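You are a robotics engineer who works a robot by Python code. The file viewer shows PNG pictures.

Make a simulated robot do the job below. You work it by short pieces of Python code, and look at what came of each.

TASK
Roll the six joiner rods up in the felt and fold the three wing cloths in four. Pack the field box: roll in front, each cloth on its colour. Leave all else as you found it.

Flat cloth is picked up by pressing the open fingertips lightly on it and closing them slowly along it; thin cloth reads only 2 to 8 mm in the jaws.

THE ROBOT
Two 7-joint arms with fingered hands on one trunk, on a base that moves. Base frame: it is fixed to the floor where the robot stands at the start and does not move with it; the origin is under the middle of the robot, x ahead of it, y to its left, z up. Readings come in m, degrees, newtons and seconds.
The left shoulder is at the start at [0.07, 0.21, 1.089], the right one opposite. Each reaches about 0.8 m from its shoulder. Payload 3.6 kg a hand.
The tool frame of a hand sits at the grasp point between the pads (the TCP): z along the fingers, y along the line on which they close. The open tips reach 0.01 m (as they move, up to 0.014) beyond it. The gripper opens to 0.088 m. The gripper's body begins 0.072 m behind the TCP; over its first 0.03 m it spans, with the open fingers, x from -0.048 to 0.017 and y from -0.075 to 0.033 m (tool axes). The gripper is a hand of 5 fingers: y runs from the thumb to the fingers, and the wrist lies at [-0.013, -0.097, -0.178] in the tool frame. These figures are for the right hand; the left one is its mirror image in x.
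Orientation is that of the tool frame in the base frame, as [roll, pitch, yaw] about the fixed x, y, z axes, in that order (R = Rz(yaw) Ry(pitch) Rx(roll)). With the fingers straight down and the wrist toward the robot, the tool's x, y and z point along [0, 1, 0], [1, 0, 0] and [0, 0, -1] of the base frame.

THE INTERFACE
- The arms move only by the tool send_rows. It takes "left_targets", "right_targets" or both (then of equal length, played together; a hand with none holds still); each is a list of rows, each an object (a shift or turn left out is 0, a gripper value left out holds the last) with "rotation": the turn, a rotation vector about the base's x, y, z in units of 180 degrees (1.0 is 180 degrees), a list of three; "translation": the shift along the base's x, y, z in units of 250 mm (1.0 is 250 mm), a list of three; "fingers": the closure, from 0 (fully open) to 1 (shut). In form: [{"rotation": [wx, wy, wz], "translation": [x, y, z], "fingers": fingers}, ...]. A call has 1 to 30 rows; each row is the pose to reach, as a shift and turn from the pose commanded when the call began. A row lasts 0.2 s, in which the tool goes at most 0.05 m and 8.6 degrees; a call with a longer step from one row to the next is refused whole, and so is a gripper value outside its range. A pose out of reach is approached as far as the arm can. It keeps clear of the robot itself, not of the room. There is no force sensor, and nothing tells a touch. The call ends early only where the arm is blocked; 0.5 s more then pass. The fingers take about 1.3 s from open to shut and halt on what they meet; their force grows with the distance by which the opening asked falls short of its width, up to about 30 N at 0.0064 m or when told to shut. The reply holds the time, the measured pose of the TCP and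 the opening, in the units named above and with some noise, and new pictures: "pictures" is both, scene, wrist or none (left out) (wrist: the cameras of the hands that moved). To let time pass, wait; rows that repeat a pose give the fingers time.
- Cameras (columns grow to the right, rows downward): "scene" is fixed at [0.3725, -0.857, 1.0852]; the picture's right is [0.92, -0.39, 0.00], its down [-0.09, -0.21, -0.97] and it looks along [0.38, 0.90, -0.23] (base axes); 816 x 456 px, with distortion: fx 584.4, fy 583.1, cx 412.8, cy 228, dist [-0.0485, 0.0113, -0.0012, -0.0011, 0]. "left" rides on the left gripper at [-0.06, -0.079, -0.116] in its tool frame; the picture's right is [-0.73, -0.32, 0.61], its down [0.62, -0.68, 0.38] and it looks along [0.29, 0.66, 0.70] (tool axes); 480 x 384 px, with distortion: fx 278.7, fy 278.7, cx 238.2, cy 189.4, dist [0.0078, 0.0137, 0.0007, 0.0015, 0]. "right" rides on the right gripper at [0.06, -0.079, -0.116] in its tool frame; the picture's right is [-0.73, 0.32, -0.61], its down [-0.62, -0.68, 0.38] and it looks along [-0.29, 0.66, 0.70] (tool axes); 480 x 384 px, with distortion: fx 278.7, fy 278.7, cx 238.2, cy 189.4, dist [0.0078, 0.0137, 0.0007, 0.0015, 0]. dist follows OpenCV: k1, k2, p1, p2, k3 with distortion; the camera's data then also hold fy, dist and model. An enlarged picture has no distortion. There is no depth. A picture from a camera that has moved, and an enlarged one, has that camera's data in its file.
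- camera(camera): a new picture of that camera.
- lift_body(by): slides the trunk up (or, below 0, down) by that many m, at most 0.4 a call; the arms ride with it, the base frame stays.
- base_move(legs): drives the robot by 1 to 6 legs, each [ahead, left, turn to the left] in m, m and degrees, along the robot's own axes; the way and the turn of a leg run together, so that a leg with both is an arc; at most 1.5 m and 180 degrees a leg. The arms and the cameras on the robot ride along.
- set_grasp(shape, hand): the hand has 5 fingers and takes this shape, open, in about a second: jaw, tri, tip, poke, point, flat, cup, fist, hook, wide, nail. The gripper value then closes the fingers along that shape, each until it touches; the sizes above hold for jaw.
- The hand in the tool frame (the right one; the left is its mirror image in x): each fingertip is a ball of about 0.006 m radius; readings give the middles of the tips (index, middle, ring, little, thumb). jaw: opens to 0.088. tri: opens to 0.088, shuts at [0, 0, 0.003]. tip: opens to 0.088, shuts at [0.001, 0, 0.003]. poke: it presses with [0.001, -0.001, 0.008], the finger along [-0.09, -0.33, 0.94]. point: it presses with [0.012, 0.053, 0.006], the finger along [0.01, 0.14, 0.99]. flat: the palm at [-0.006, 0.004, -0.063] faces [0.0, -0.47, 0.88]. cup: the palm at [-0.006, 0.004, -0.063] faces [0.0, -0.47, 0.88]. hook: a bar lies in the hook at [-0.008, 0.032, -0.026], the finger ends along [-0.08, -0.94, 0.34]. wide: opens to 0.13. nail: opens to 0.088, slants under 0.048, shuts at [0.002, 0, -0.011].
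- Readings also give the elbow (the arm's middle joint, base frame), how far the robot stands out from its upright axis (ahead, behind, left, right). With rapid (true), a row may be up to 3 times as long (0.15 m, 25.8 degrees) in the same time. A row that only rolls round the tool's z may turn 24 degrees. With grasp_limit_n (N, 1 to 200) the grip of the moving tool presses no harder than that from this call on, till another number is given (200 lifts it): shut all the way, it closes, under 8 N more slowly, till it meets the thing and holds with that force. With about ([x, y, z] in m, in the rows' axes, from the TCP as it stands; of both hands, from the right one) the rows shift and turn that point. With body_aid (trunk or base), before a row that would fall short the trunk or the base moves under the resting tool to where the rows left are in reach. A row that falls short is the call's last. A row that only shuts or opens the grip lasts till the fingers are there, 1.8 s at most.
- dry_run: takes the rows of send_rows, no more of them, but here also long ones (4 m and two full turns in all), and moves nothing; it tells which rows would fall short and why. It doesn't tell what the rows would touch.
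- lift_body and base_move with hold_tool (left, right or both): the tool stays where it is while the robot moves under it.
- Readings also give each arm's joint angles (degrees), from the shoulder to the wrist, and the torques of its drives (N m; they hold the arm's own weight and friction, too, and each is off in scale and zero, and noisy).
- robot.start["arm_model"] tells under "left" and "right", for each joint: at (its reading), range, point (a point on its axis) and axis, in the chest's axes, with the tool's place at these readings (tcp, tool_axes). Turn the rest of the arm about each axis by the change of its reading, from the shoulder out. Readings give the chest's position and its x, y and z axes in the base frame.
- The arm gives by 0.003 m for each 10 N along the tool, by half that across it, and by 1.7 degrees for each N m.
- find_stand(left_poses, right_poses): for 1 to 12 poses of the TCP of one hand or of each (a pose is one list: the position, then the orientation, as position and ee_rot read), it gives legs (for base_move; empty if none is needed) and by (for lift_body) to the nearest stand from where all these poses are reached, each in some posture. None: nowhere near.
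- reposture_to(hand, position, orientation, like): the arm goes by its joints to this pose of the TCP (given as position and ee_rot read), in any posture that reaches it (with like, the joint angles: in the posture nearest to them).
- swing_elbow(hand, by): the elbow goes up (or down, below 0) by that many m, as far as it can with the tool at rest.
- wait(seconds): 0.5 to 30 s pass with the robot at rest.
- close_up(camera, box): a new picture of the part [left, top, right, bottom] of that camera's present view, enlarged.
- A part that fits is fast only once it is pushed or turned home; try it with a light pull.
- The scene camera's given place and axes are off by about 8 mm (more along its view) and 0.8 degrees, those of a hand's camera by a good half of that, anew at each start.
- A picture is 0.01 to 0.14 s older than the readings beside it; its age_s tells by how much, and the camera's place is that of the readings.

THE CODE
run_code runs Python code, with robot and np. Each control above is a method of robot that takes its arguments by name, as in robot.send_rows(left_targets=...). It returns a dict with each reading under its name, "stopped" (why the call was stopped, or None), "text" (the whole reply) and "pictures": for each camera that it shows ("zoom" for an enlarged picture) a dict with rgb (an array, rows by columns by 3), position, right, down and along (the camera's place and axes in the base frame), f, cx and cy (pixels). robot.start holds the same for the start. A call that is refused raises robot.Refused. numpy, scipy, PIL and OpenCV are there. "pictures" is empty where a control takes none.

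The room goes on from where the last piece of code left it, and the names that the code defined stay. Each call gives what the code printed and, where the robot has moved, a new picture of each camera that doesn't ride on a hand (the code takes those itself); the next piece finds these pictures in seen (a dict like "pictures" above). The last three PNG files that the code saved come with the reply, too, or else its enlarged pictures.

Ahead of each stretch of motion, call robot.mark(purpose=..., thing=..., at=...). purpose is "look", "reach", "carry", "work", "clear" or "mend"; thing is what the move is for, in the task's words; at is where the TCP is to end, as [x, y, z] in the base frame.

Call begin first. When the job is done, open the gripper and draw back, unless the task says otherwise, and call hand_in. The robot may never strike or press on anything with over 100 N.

Request:
begin()

```text
The code runs in /workdir/runs/start0.
clock: 0.0
left_position: [0.5678, 0.0921, 1.0521]
left_ee_rot: [-180.0, -0.1, 90.0]
left_width: 0.0878
left_shape: jaw
left_fingertips: [[-0.0044, 0.049, 0.0022], [0.0086, 0.0497, 0.003], [0.0229, 0.0501, -0.0001], [0.0362, 0.0486, -0.0159], [-0.0001, -0.0502, 0.0007]]
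left_joint angles: [111.7, 33.7, -92.7, 98.6, 75.5, -80.9, 66.3]
left_joint torques: [12.54, -0.57, 5.82, -1.87, -0.45, 0.19, 0.12]
left_elbow: [0.3255, 0.356, 1.187]
right_position: [0.45, -0.3372, 0.9897]
right_ee_rot: [-179.9, 0.0, 89.9]
right_width: 0.0877
right_shape: jaw
right_fingertips: [[0.0057, 0.0496, 0.002], [-0.0085, 0.0502, 0.0036], [-0.0226, 0.0503, -0.0001], [-0.0364, 0.0491, -0.0156], [-0.0005, -0.0506, 0.001]]
right_joint angles: [48.2, 82.1, -28.8, 126.0, -106.8, 80.6, -139.9]
right_joint torques: [6.54, 4.13, 8.17, 0.07, -0.24, -0.61, 0.03]
right_elbow: [0.1318, -0.5121, 1.0711]
trunk travel left (down, up): [-0.625, 0.315]
robot x, y, heading: [-0.0027, -0.0003, 0.0]
stands out: [0.631, 0.267, 0.419, 0.584]
chest position: [0.0026, -0.0012, 1.0886]
chest axes: [[1.0, 0.0, -0.0025], [0.0, 1.0, 0.0009], [0.0025, -0.0009, 1.0]]
at 0 s; pictures: scene
```

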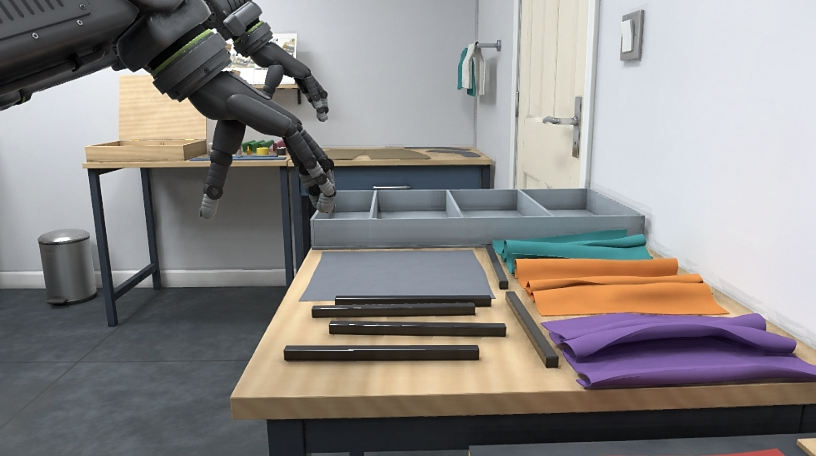

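```python
import numpy as np, cv2
from PIL import Image
print(robot.start.keys())
print(robot.start['arm_model'])
def save(p,name):
    Image.fromarray(p['rgb']).save(name)
r=robot.camera(camera='left'); pl=r['pictures']['left']; save(pl,'l0.png')
r=robot.camera(camera='right'); pr=r['pictures']['right']; save(pr,'r0.png')
print({k:v for k,v in pl.items() if k!='rgb'})
print({k:v for k,v in pr.items() if k!='rgb'})
ps=robot.start['pictures']['scene']
print({k:v for k,v in ps.items() if k!='rgb'})
```

```text
dict_keys(['stopped', 'text', 'clock', 'left_position', 'left_ee_rot', 'left_width', 'left_shape', 'left_fingertips', 'left_joint angles', 'left_joint torques', 'left_elbow', 'right_position', 'right_ee_rot', 'right_width', 'right_shape', 'right_fingertips', 'right_joint angles', 'right_joint torques', 'right_elbow', 'trunk travel left (down, up)', 'robot x, y, heading', 'stands out', 'chest position', 'chest axes', 'pictures', 'arm_model'])
{'left': {'at': [111.73, 33.72, -92.72, 98.55, 75.54, -80.93, 66.29], 'range': [[-66.0, 170.0], [-23.0, 147.0], [-147.0, 147.0], [2.0, 144.0], [-164.0, 164.0], [-81.0, 81.0], [-172.0, 172.0]], 'point': [[0.0672, 0.1433, 0.0002], [0.0672, 0.2113, 0.0001], [0.1383, 0.2624, 0.0286], [0.3195, 0.3574, 0.0998], [0.3824, 0.2856, 0.1202], [0.4639, 0.1065, 0.143], [0.4972, 0.1065, 0.0993]], 'axis': [[0.0, -1.0, 0.0009], [-0.3726, 0.0008, 0.928], [-0.7719, -0.5553, -0.3094], [0.3477, 0.0387, -0.9368], [-0.4115, 0.9041, -0.1154], [-0.729, -0.4025, -0.5537], [-0.6051, 0.0007, 0.7962]], 'slides': [False, False, False, False, False, False, False], 'tcp': [0.5615, 0.0938, -0.0344], 'tool_axes': [[0.0001, 1.0, -0.0008], [1.0, -0.0001, 0.0041], [0.0041, -0.0008, -1.0]]}, 'right': {'at': [48.16, 82.09, -28.82, 126.01, -106.84, 80.58, -139.86], 'range':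 [[-66.0, 170.0], [-23.0, 147.0], [-147.0, 147.0], [2.0, 144.0], [-164.0, 164.0], [-81.0, 81.0], [-172.0, 172.0]], 'point': [[0.0672, -0.1414, 0.0004], [0.0672, -0.2093, 0.0005], [0.0767, -0.3005, -0.0078], [0.1261, -0.5113, -0.0175], [0.2098, -0.4741, 0.0165], [0.3483, -0.3481, 0.0809], [0.3816, -0.3482, 0.0371]], 'axis': [[0.0, -1.0, 0.0009], [-0.6652, -0.0007, -0.7467], [0.1027, -0.9906, -0.0906], [-0.3273, -0.1197, 0.9373], [0.6994, 0.6363, 0.3254], [-0.5133, 0.7641, -0.3907], [0.605, -0.0007, -0.7962]], 'slides': [False, False, False, False, False, False, False], 'tcp': [0.4459, -0.3357, -0.0965], 'tool_axes': [[-0.0001, 1.0, -0.0009], [1.0, 0.0001, 0.004], [0.004, -0.0009, -1.0]]}}
{'position': array([0.4883, 0.0314, 1.1683]), 'right': array([-0.323 , -0.7259, -0.6071]), 'down': array([-0.6825,  0.6232, -0.382 ]), 'along': array([ 0.6556,  0.291 , -0.6968]), 'f': 278.7, 'cx': 238.2, 'cy': 189.4, 'fy': 278.7, 'dist': array([0.0078, 0.0137, 0.0007, 0.0015, 0.    ]), 'model': 'radial', 'age_s': 0.038}
{'position': array([ 0.3724, -0.2766,  1.1054]), 'right': array([ 0.3236, -0.7262,  0.6066]), 'down': array([-0.6805, -0.6241, -0.3841]), 'along': array([ 0.6574, -0.2885, -0.6961]), 'f': 278.7, 'cx': 238.2, 'cy': 189.4, 'fy': 278.7, 'dist': array([0.0078, 0.0137, 0.0007, 0.0015, 0.    ]), 'model': 'radial', 'age_s': 0.038}
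{'position': array([ 0.3725, -0.857 ,  1.0852]), 'right': array([ 0.9195, -0.393 ,  0.    ]), 'down': array([-0.0887, -0.2076, -0.9742]), 'along': array([ 0.3829,  0.8958, -0.2258]), 'f': 584.4, 'cx': 412.8, 'cy': 228.0, 'fy': 583.1, 'dist': array([-0.0485,  0.0113, -0.0012, -0.0011,  0.    ]), 'model': 'radial', 'age_s': 0.057}
at 0 s; pictures: l0.png, r0.png
```

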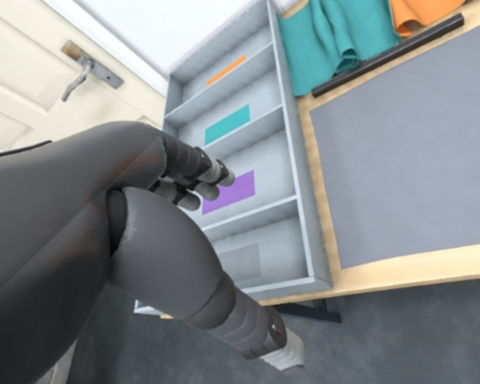

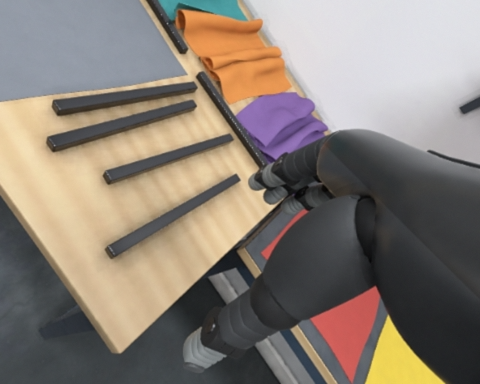

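```python
def zoom(cam,box,name):
    r=robot.close_up(camera=cam,box=box)
    p=r['pictures']['zoom']; save(p,name)
    print(name,p['rgb'].shape,{k:v for k,v in p.items() if k in('f','cx','cy','fy')})
    return p
z1=zoom('scene',[220,170,560,430],'z1.png')
z2=zoom('scene',[476,170,816,430],'z2.png')
z3=zoom('scene',[0,0,816,456],'z3.png')
```

```text
z1.png (453, 816, 3) {'f': 1005.2, 'cx': 447.4, 'cy': 100.1}
z2.png (453, 816, 3) {'f': 986.9, 'cx': 90.6, 'cy': 99.7}
z3.png (453, 816, 3) {'f': 562.0, 'cx': 411.7, 'cy': 225.5}
at 0 s; pictures: z1.png, z2.png, z3.png
```

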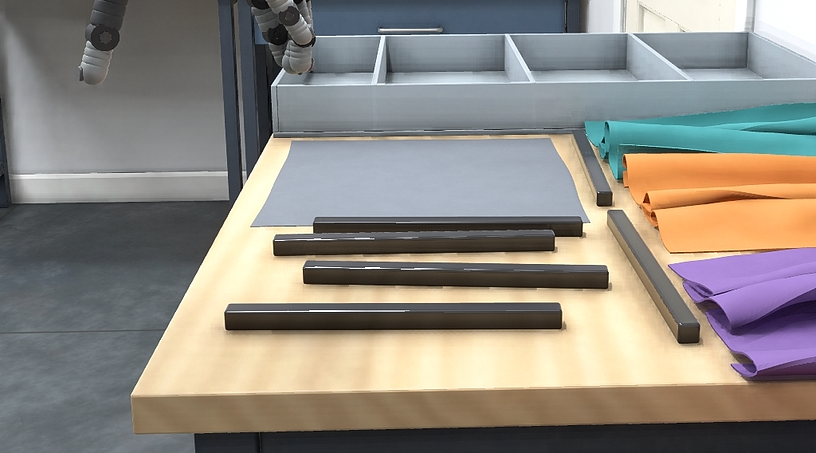

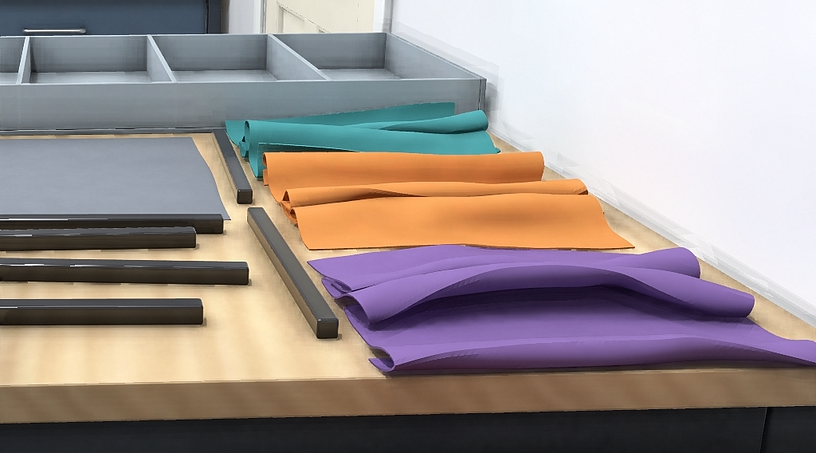

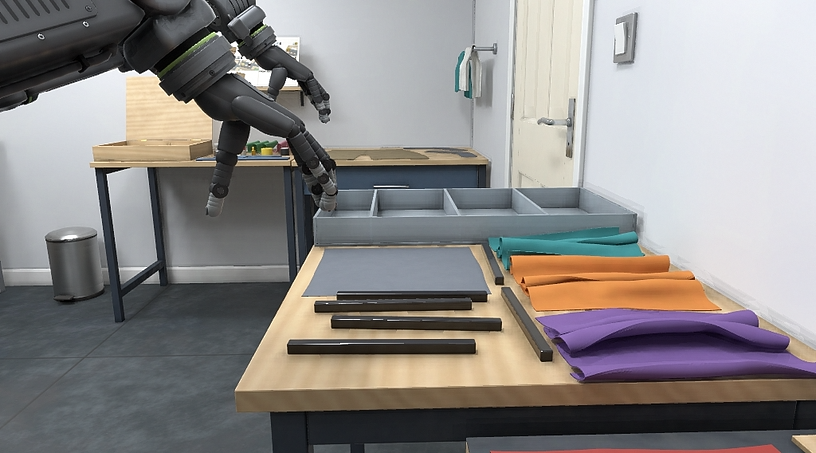

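```python
zr=zoom('right',[0,0,340,272],'zr.png')
zl=zoom('left',[150,0,480,310],'zl.png')
zr2=zoom('right',[0,120,330,384],'zr2.png')
```

```text
zr.png (384, 480, 3) {'f': 395.2, 'cx': 335.3, 'cy': 267.0}
zl.png (384, 480, 3) {'f': 347.0, 'cx': 177.6, 'cy': 234.3}
zr2.png (384, 480, 3) {'f': 408.1, 'cx': 345.5, 'cy': 101.6}
at 0 s; pictures: zr.png, zl.png, zr2.png
```

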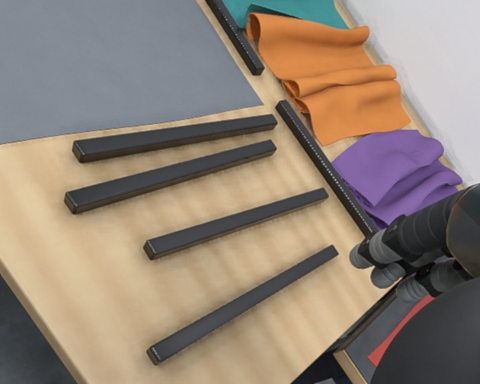

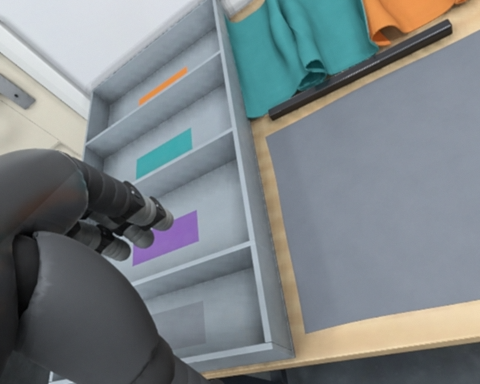

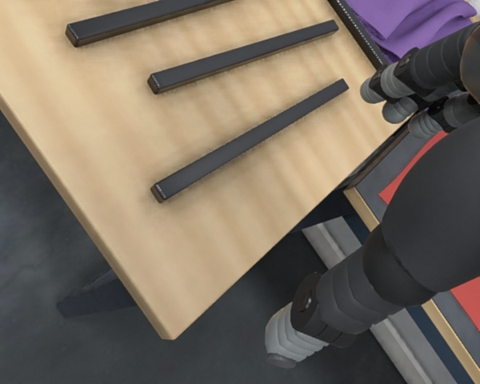

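```python
def ray(p,u,v):
    fy=p.get('fy',p['f'])
    if 'dist' in p and p['dist'] is not None:
        K=np.array([[p['f'],0,p['cx']],[0,fy,p['cy']],[0,0,1]])
        xy=cv2.undistortPoints(np.array([[[u,v]]],float),K,np.array(p['dist'],float))[0,0]
    else:
        xy=[(u-p['cx'])/p['f'],(v-p['cy'])/fy]
    d=np.array(p['along'])+xy[0]*np.array(p['right'])+xy[1]*np.array(p['down'])
    return np.array(p['position'],float),d/np.linalg.norm(d)
def onz(p,u,v,z):
    o,d=ray(p,u,v); return o+d*(z-o[2])/d[2]
def tri(*obs):
    A=np.zeros((3,3));b=np.zeros(3);rs=[]
    for p,u,v in obs:
        o,d=ray(p,u,v);M=np.eye(3)-np.outer(d,d);A+=M;b+=M@o;rs.append((o,M))
    X=np.linalg.solve(A,b)
    return X.round(4),[round(float(np.linalg.norm(M@(X-o))),4) for o,M in rs]
def proj(p,X):
    X=np.atleast_2d(np.array(X,float))-np.array(p['position'])
    x=X@np.array(p['right']);y=X@np.array(p['down']);z=X@np.array(p['along'])
    x=x/z;y=y/z
    if 'dist' in p and p['dist'] is not None:
        k1,k2,p1,p2,k3=p['dist'];r2=x*x+y*y;s=1+k1*r2+k2*r2*r2+k3*r2**3
        x,y=x*s+2*p1*x*y+p2*(r2+2*x*x),y*s+p1*(r2+2*y*y)+2*p2*x*y
    return np.stack([p['f']*x+p['cx'],p.get('fy',p['f'])*y+p['cy']],1),z
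print('table corner',tri((z1,131.5,396),(zr2,172,338)))
print('rod1 near end top', tri((z1,225,309),(zr2,160,191)))
print('rod1 far end', tri((z1,562,309),(zr2,348,84)))
print('rod2 near', tri((z1,304,267),(zr2,156,80)))
print('felt corner',tri((z1,589,222),(zr,264,104)))
print('felt corner NL',tri((z1,291,139.5),(zl,305,333)))
print('felt corner FL',tri((z1,551,138),(zl,266,137)))
print('box NR top',tri((z1,273,85),(zl,271,346)))
def topview(p,z,x0,x1,y0,y1,s=1000):
    # image: up = +x, left = +y
    H=int((x1-x0)*s);W=int((y1-y0)*s)
    xs=x1-(np.arange(H)+.5)/s; ys=y1-(np.arange(W)+.5)/s
    Y,X=np.meshgrid(ys,xs)
    P=np.stack([X.ravel(),Y.ravel(),np.full(X.size,z)],1)
    uv,d=proj(p,P); uv[d<=0.01]=-1e4
    uv=uv.reshape(H,W,2).astype(np.float32)
    return cv2.remap(p['rgb'],uv[...,0],uv[...,1],cv2.INTER_CUBIC)
def grid(im,x0,x1,y0,y1,s=1000,st=0.05):
    im=im.copy()
    for x in np.arange(np.ceil(x0/st)*st,x1,st):
        v=int((x1-x)*s); cv2.line(im,(0,v),(im.shape[1],v),(255,255,0),1) if abs(x/0.1-round(x/0.1))<1e-6 else cv2.line(im,(0,v),(8,v),(255,255,0),1)
        cv2.putText(im,'%.2f'%x,(2,v-2),0,0.4,(255,0,0),1)
    for y in np.arange(np.ceil(y0/st)*st,y1,st):
        u=int((y1-y)*s); cv2.line(im,(u,0),(u,im.shape[0]),(255,255,0),1) if abs(y/0.1-round(y/0.1))<1e-6 else cv2.line(im,(u,0),(u,8),(255,255,0),1)
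        cv2.putText(im,'%.2f'%y,(u+2,12),0,0.4,(255,0,0),1)
    return im
```

```text
table corner (array([ 0.4054, -0.3598,  0.819 ]), [0.0024, 0.0024])
rod1 near end top (array([ 0.4669, -0.3013,  0.8317]), [0.0008, 0.0008])
rod1 far end (array([ 0.6481, -0.3832,  0.8343]), [0.0004, 0.0004])
rod2 near (array([ 0.5285, -0.2531,  0.8301]), [0.0, 0.0])
felt corner (array([ 0.7568, -0.2329,  0.8222]), [0.0004, 0.0004])
felt corner NL (array([0.608 , 0.0998, 0.8183]), [0.0029, 0.0029])
felt corner FL (array([ 0.85  , -0.0013,  0.8188]), [0.0019, 0.0019])
box NR top (array([0.5969, 0.1208, 0.871 ]), [0.0029, 0.0029])
at 0 s; pictures: none, as the robot has not moved
```

```python
B=(0.3,1.3,-0.75,0.45)
for p,n in((ps,'t_s.png'),(pr,'t_r.png'),(pl,'t_l.png')):
    Image.fromarray(grid(topview(p,0.819,*B),*B)).save(n)
```

```text
at 0 s; pictures: t_s.png, t_r.png, t_l.png
```

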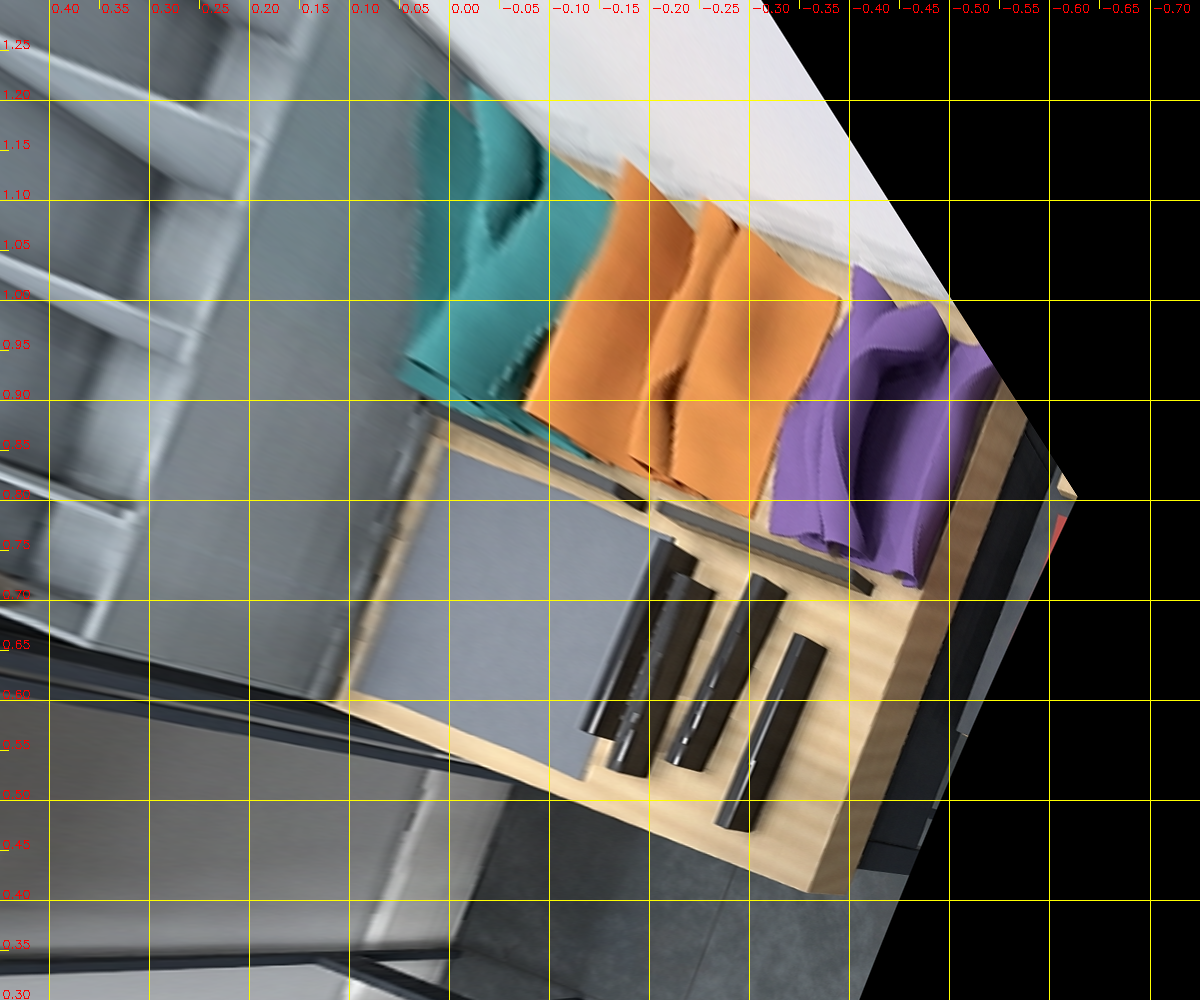

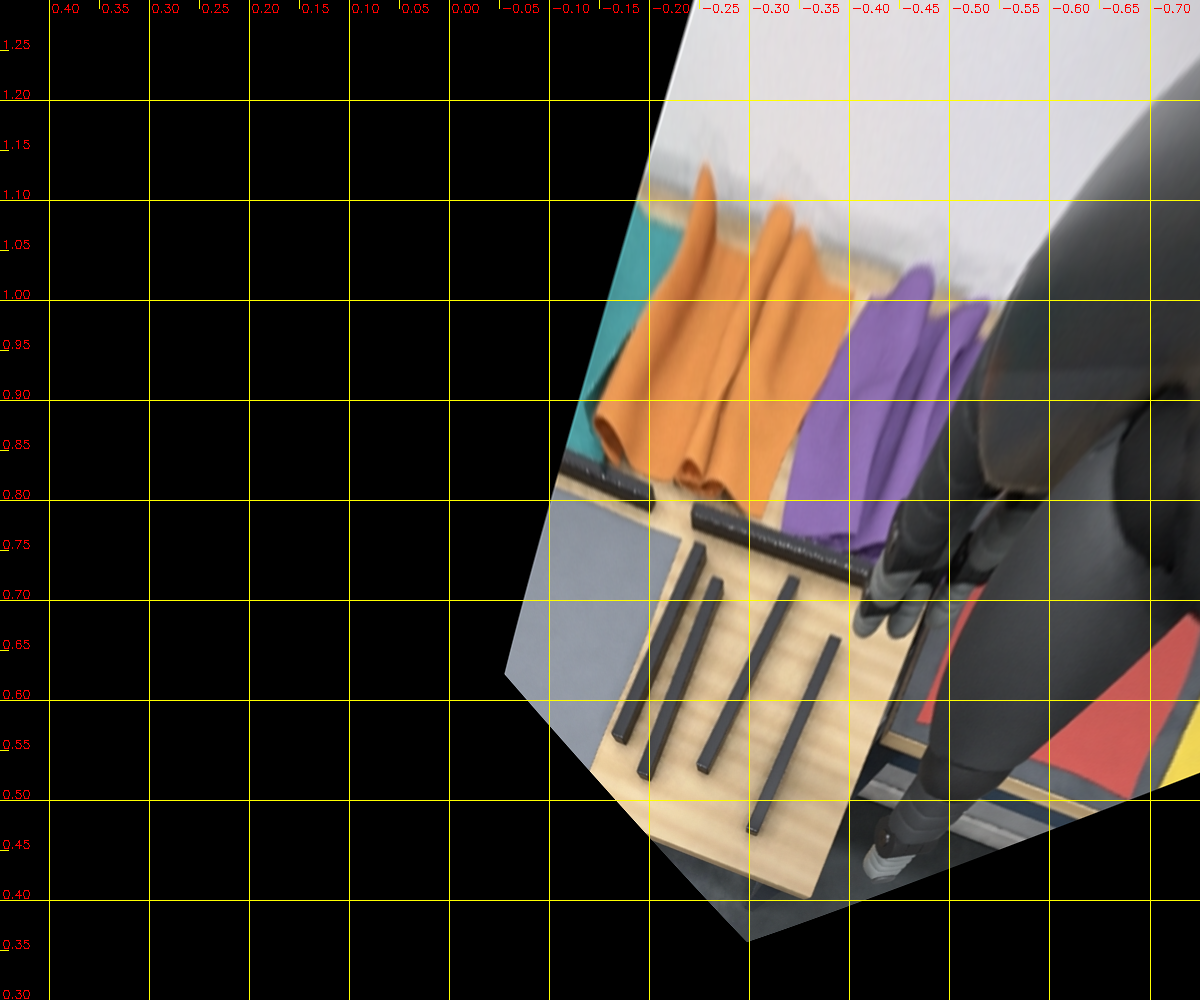

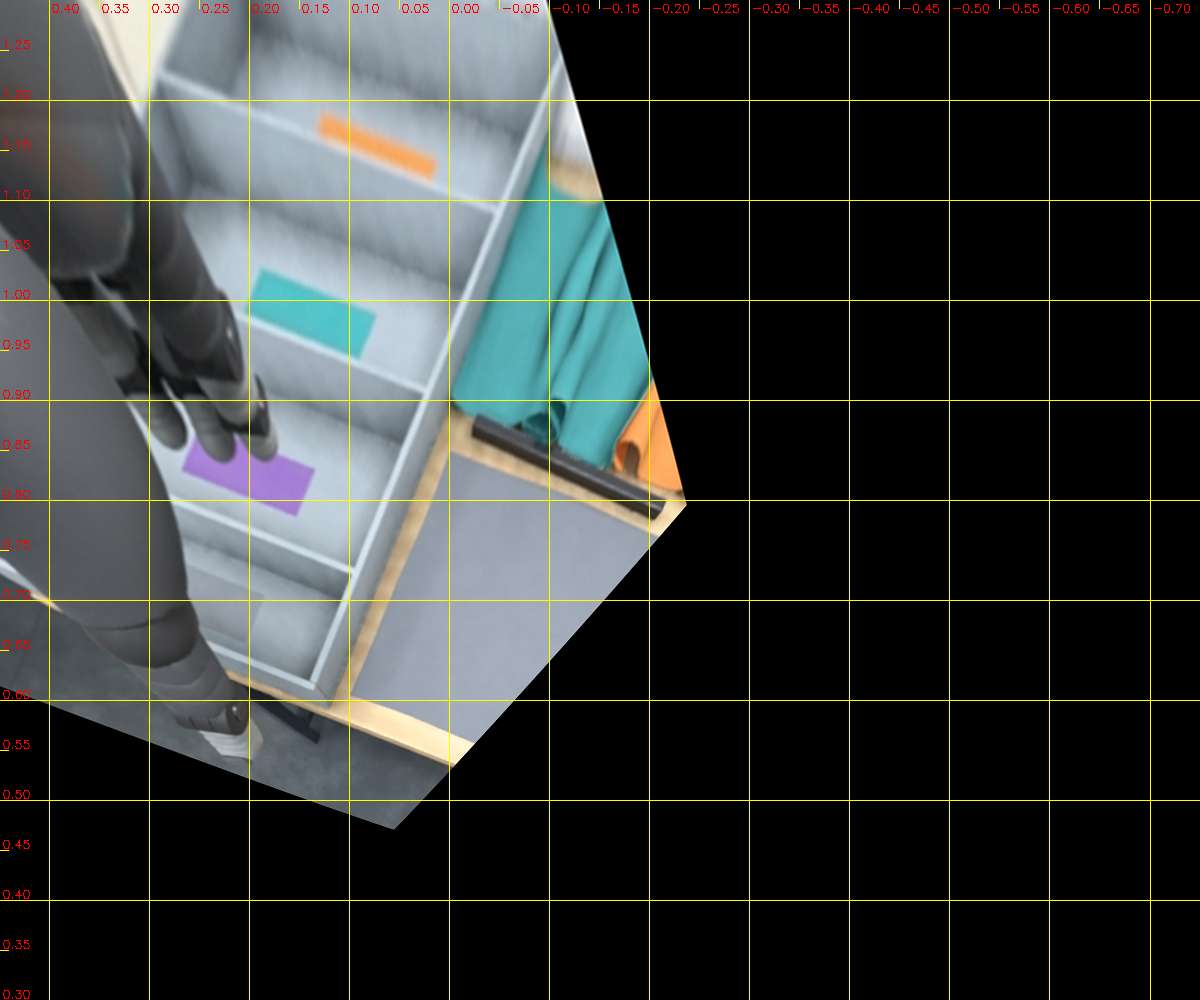

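```python
TH=np.radians(-21.8); O=np.array([0.404,-0.360,0.0]); ZT=0.819
U=np.array([np.cos(TH),np.sin(TH),0]);V=np.array([-np.sin(TH),np.cos(TH),0]);Z=np.array([0,0,1.])
RT=np.stack([U,V,Z],1)
def W(u,v,h=0.0): return O+u*U+v*V+(ZT+h)*Z
def T(X):
    X=np.array(X,float)-O; return np.array([X@U,X@V,X[2]-ZT]).round(4)
def tv(p,h=0.0,B=(-0.05,0.72,-0.08,0.9),s=1000,g=True):
    u0,u1,v0,v1=B
    H=int((u1-u0)*s);Wd=int((v1-v0)*s)
    us=u1-(np.arange(H)+.5)/s; vs=v1-(np.arange(Wd)+.5)/s
    VV,UU=np.meshgrid(vs,us)
    P=O+UU.ravel()[:,None]*U+VV.ravel()[:,None]*V+(ZT+h)*Z
    uv,d=proj(p,P); uv[d<=0.01]=-1e4
    uv=np.clip(uv,-1e4,1e4).reshape(H,Wd,2).astype(np.float32)
    im=cv2.remap(p['rgb'],uv[...,0],uv[...,1],cv2.INTER_CUBIC)
    if g:
        ov=im.copy(); st=0.05
        for x in np.arange(np.ceil(u0/st-1e-9)*st,u1,st):
            r=int((u1-x)*s); cv2.line(ov,(0,r),(Wd,r),(255,255,0),1)
        for y in np.arange(np.ceil(v0/st-1e-9)*st,v1,st):
            c=int((v1-y)*s); cv2.line(ov,(c,0),(c,H),(255,255,0),1)
        im=cv2.addWeighted(im,0.7,ov,0.3,0)
        for x in np.arange(np.ceil(u0/st-1e-9)*st,u1,st):
            cv2.putText(im,'%.2f'%x,(2,int((u1-x)*s)-2),0,0.4,(255,0,0),1)
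        for y in np.arange(np.ceil(v0/st-1e-9)*st,v1,st):
            cv2.putText(im,'%.2f'%y,(int((v1-y)*s)+2,12),0,0.4,(255,0,0),1)
    return im
def sv(im,n): Image.fromarray(im).save(n)
sv(tv(ps),'t_s.png');sv(tv(pr),'t_r.png');sv(tv(pl),'t_l.png')
print(T([0,0,0]),T(ps['position']),T(robot.start['left_position']),T(robot.start['right_position']))
```

```text
[-0.5088  0.1842 -0.819 ] [ 0.1553 -0.4732  0.2662] [-0.0158  0.4806  0.2331] [0.0342 0.0383 0.1707]
at 0 s; pictures: t_s.png, t_r.png, t_l.png
```

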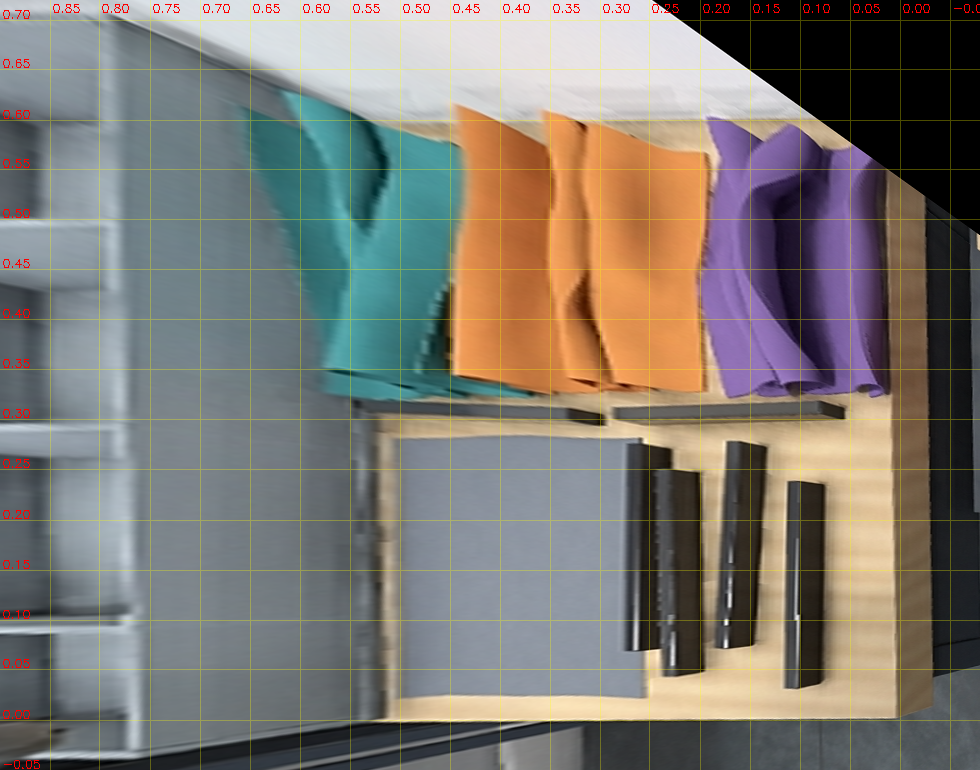

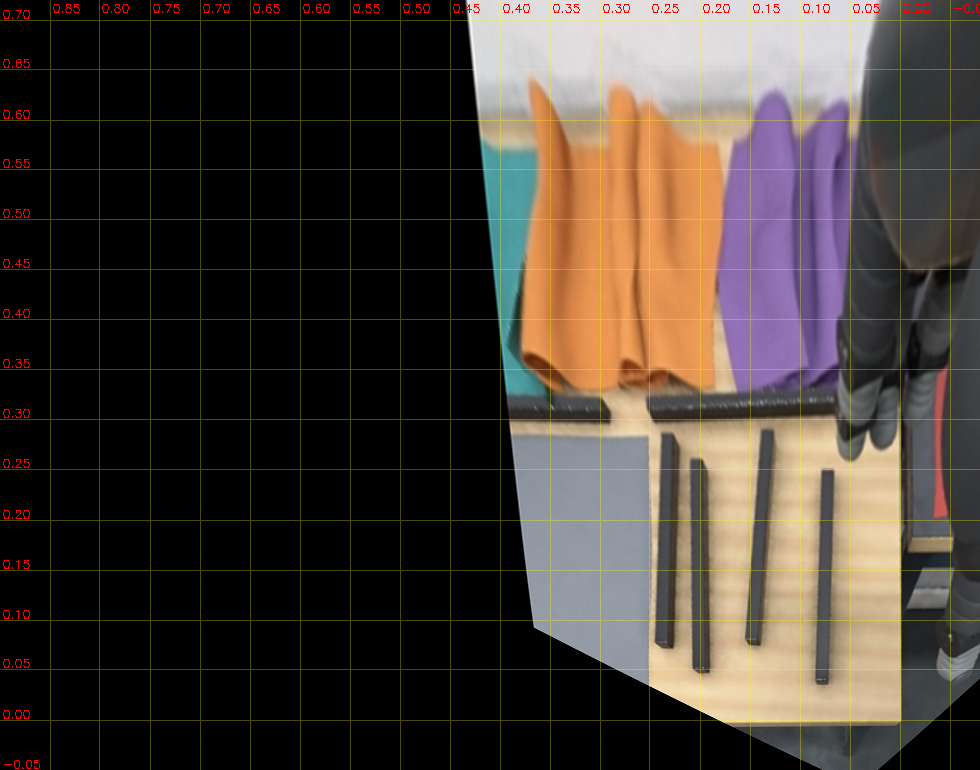

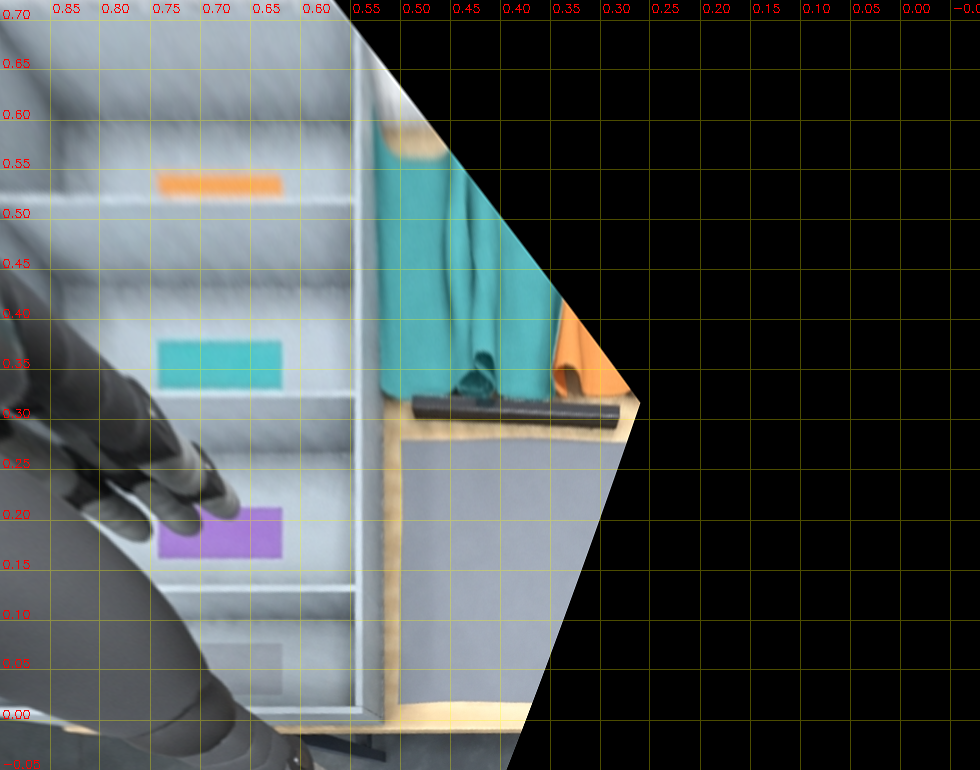

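```python
za=zoom('scene',[480,225,660,325],'za.png')
zb=zoom('scene',[520,295,700,395],'zb.png')
zc=zoom('scene',[270,280,450,380],'zc.png')
```

```text
za.png (453, 816, 3) {'f': 2606.1, 'cx': -299.8, 'cy': 13.4}
zb.png (453, 816, 3) {'f': 2565.8, 'cx': -469.9, 'cy': -295.8}
zc.png (453, 816, 3) {'f': 2614.7, 'cx': 645.4, 'cy': -233.5}
at 0 s; pictures: za.png, zb.png, zc.png
```

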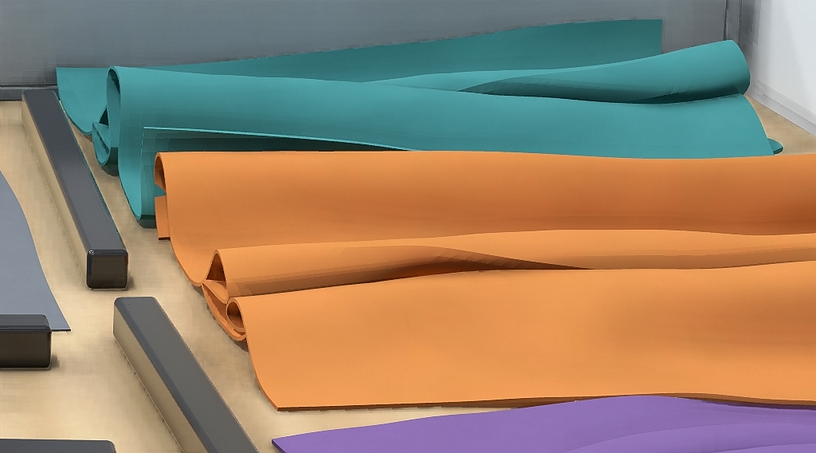

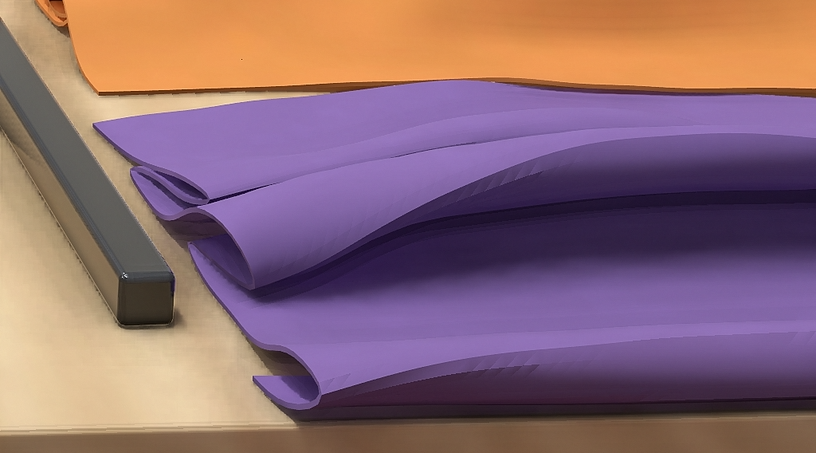

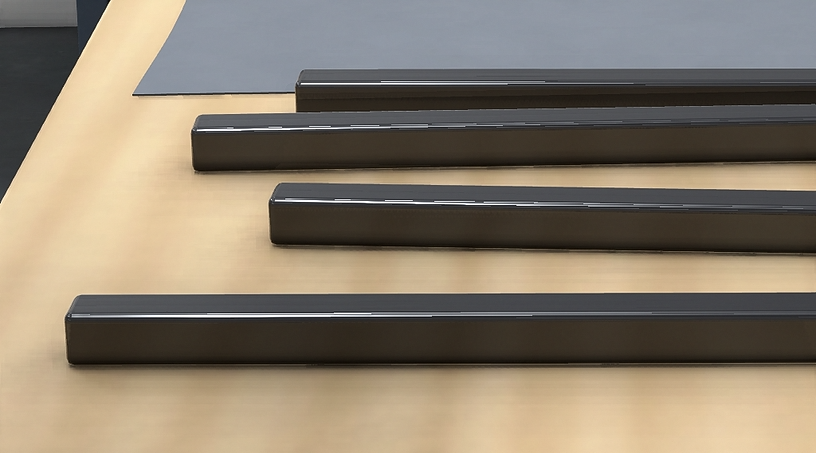

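```python
zd=zoom('right',[160,0,340,144],'zd.png')
ze=zoom('left',[270,0,430,128],'ze.png')
zf=zoom('left',[110,170,350,362],'zf.png')
for n in('zd','ze','zf'):
    Image.open(n+'.png').resize((960,768),Image.BICUBIC).save(n+'.png')
```

```text
zd.png (384, 480, 3) {'f': 744.4, 'cx': 208.9, 'cy': 504.0}
ze.png (384, 480, 3) {'f': 840.3, 'cx': -93.6, 'cy': 567.6}
zf.png (384, 480, 3) {'f': 558.4, 'cx': 256.7, 'cy': 39.5}
at 0 s; pictures: zd.png, ze.png, zf.png
```

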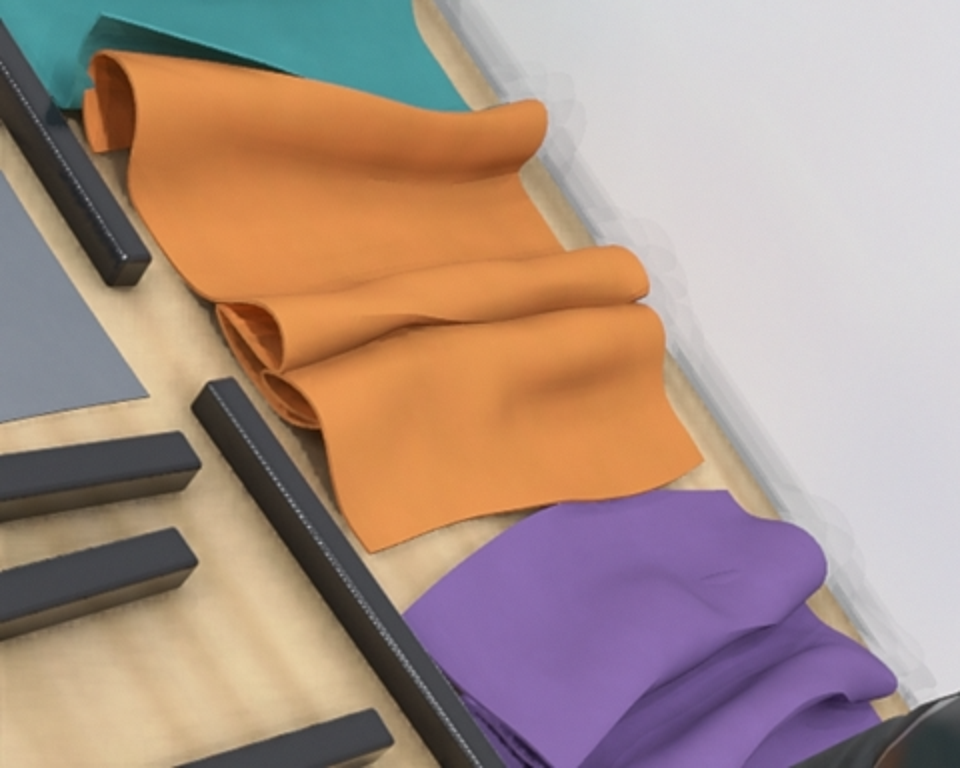

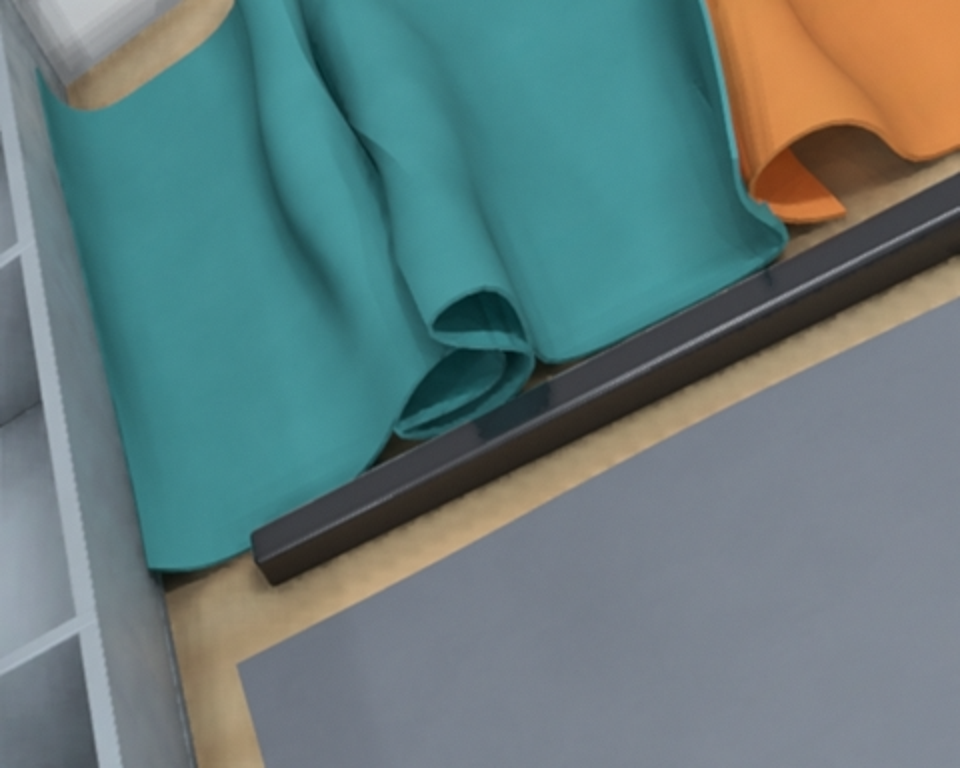

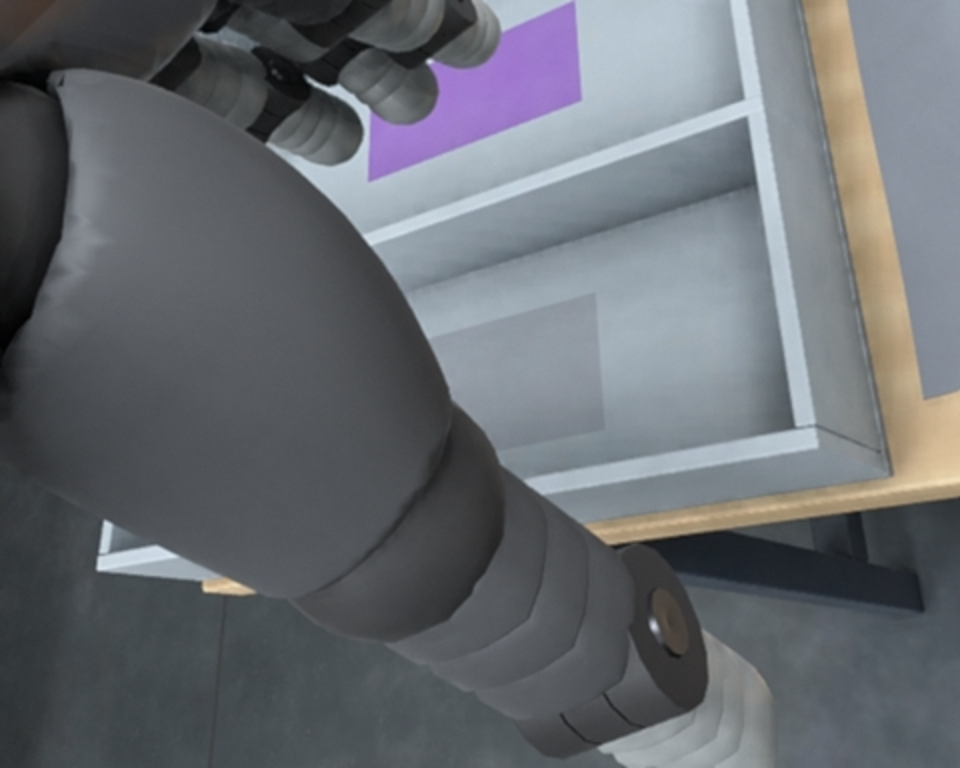

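```python
def onu(p,x,y,u):
    o,d=ray(p,x,y); t=(u-(o-O)@U)/(d@U); return T(o+t*d)
def onv(p,x,y,v):
    o,d=ray(p,x,y); t=(v-(o-O)@V)/(d@V); return T(o+t*d)
def onh(p,x,y,h=0.0): return T(onz(p,x,y,ZT+h))
def sideu(p,u,v0=-0.02,v1=0.55,h0=-0.01,h1=0.07,s=2400):
    H=int((h1-h0)*s);Wd=int((v1-v0)*s)
    hs=h1-(np.arange(H)+.5)/s; vs=v1-(np.arange(Wd)+.5)/s
    VV,HH=np.meshgrid(vs,hs)
    P=O+u*U+VV.ravel()[:,None]*V+(ZT+HH.ravel())[:,None]*Z
    uv,d=proj(p,P); uv[d<=0.01]=-1e4
    uv=np.clip(uv,-1e4,1e4).reshape(H,Wd,2).astype(np.float32)
    im=cv2.remap(p['rgb'],uv[...,0],uv[...,1],cv2.INTER_CUBIC)
    for y in np.arange(0,v1,0.05):
        c=int((v1-y)*s); cv2.line(im,(c,0),(c,8),(255,0,0),1); cv2.putText(im,'%.2f'%y,(c+2,20),0,0.4,(255,0,0),1)
    return im
sv(np.vstack([sideu(zd,0.33),sideu(ze,0.322),sideu(za,0.325),sideu(zb,0.325)]),'side.png')
# rod section from the end seen in zb
a=onh(zb,119,324);b=onh(zb,173,324);print(a,b, onv(zb,119,278,a[1]), onv(zb,173,277,a[1]))
a=onh(zc,67,364);print(a,onv(zc,67,316,a[1]),onh(zc,76,296,0.012),onh(zc,67,316,0.012))
# box rim
for q in [(408,223),(49,284),(378,52)]: print(onh(zf,*q,0.052))
print(onh(zf,445,237,0))
for q in [(273,85),(375,85),(533,82),(690,80)]: print(onh(z1,*q,0.052))
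for q in [(485,78),(390,33),(265,35),(148,36),(27,37)]: print(onh(z2,*q,0.052))
```

```text
[0.3002 0.0545 0.    ] [0.3124 0.0542 0.    ] [0.2996 0.0545 0.0112] [0.3118 0.0545 0.0113]
[0.0369 0.0775 0.    ] [0.0375 0.0775 0.0117] [0.0376 0.0876 0.012 ] [0.0376 0.0769 0.012 ]
[-0.0044  0.5168  0.052 ]
[-0.0051  0.8379  0.052 ]
[0.1015 0.5185 0.052 ]
[-0.0049  0.5163  0.    ]
[0.0026 0.5223 0.052 ]
[0.1055 0.5199 0.052 ]
[0.2665 0.5307 0.052 ]
[0.4296 0.5368 0.052 ]
[0.5981 0.543  0.052 ]
[0.5925 0.8419 0.052 ]
[0.4197 0.8292 0.052 ]
[0.2623 0.8247 0.052 ]
[0.1014 0.8203 0.052 ]
at 0 s; pictures: side.png
```

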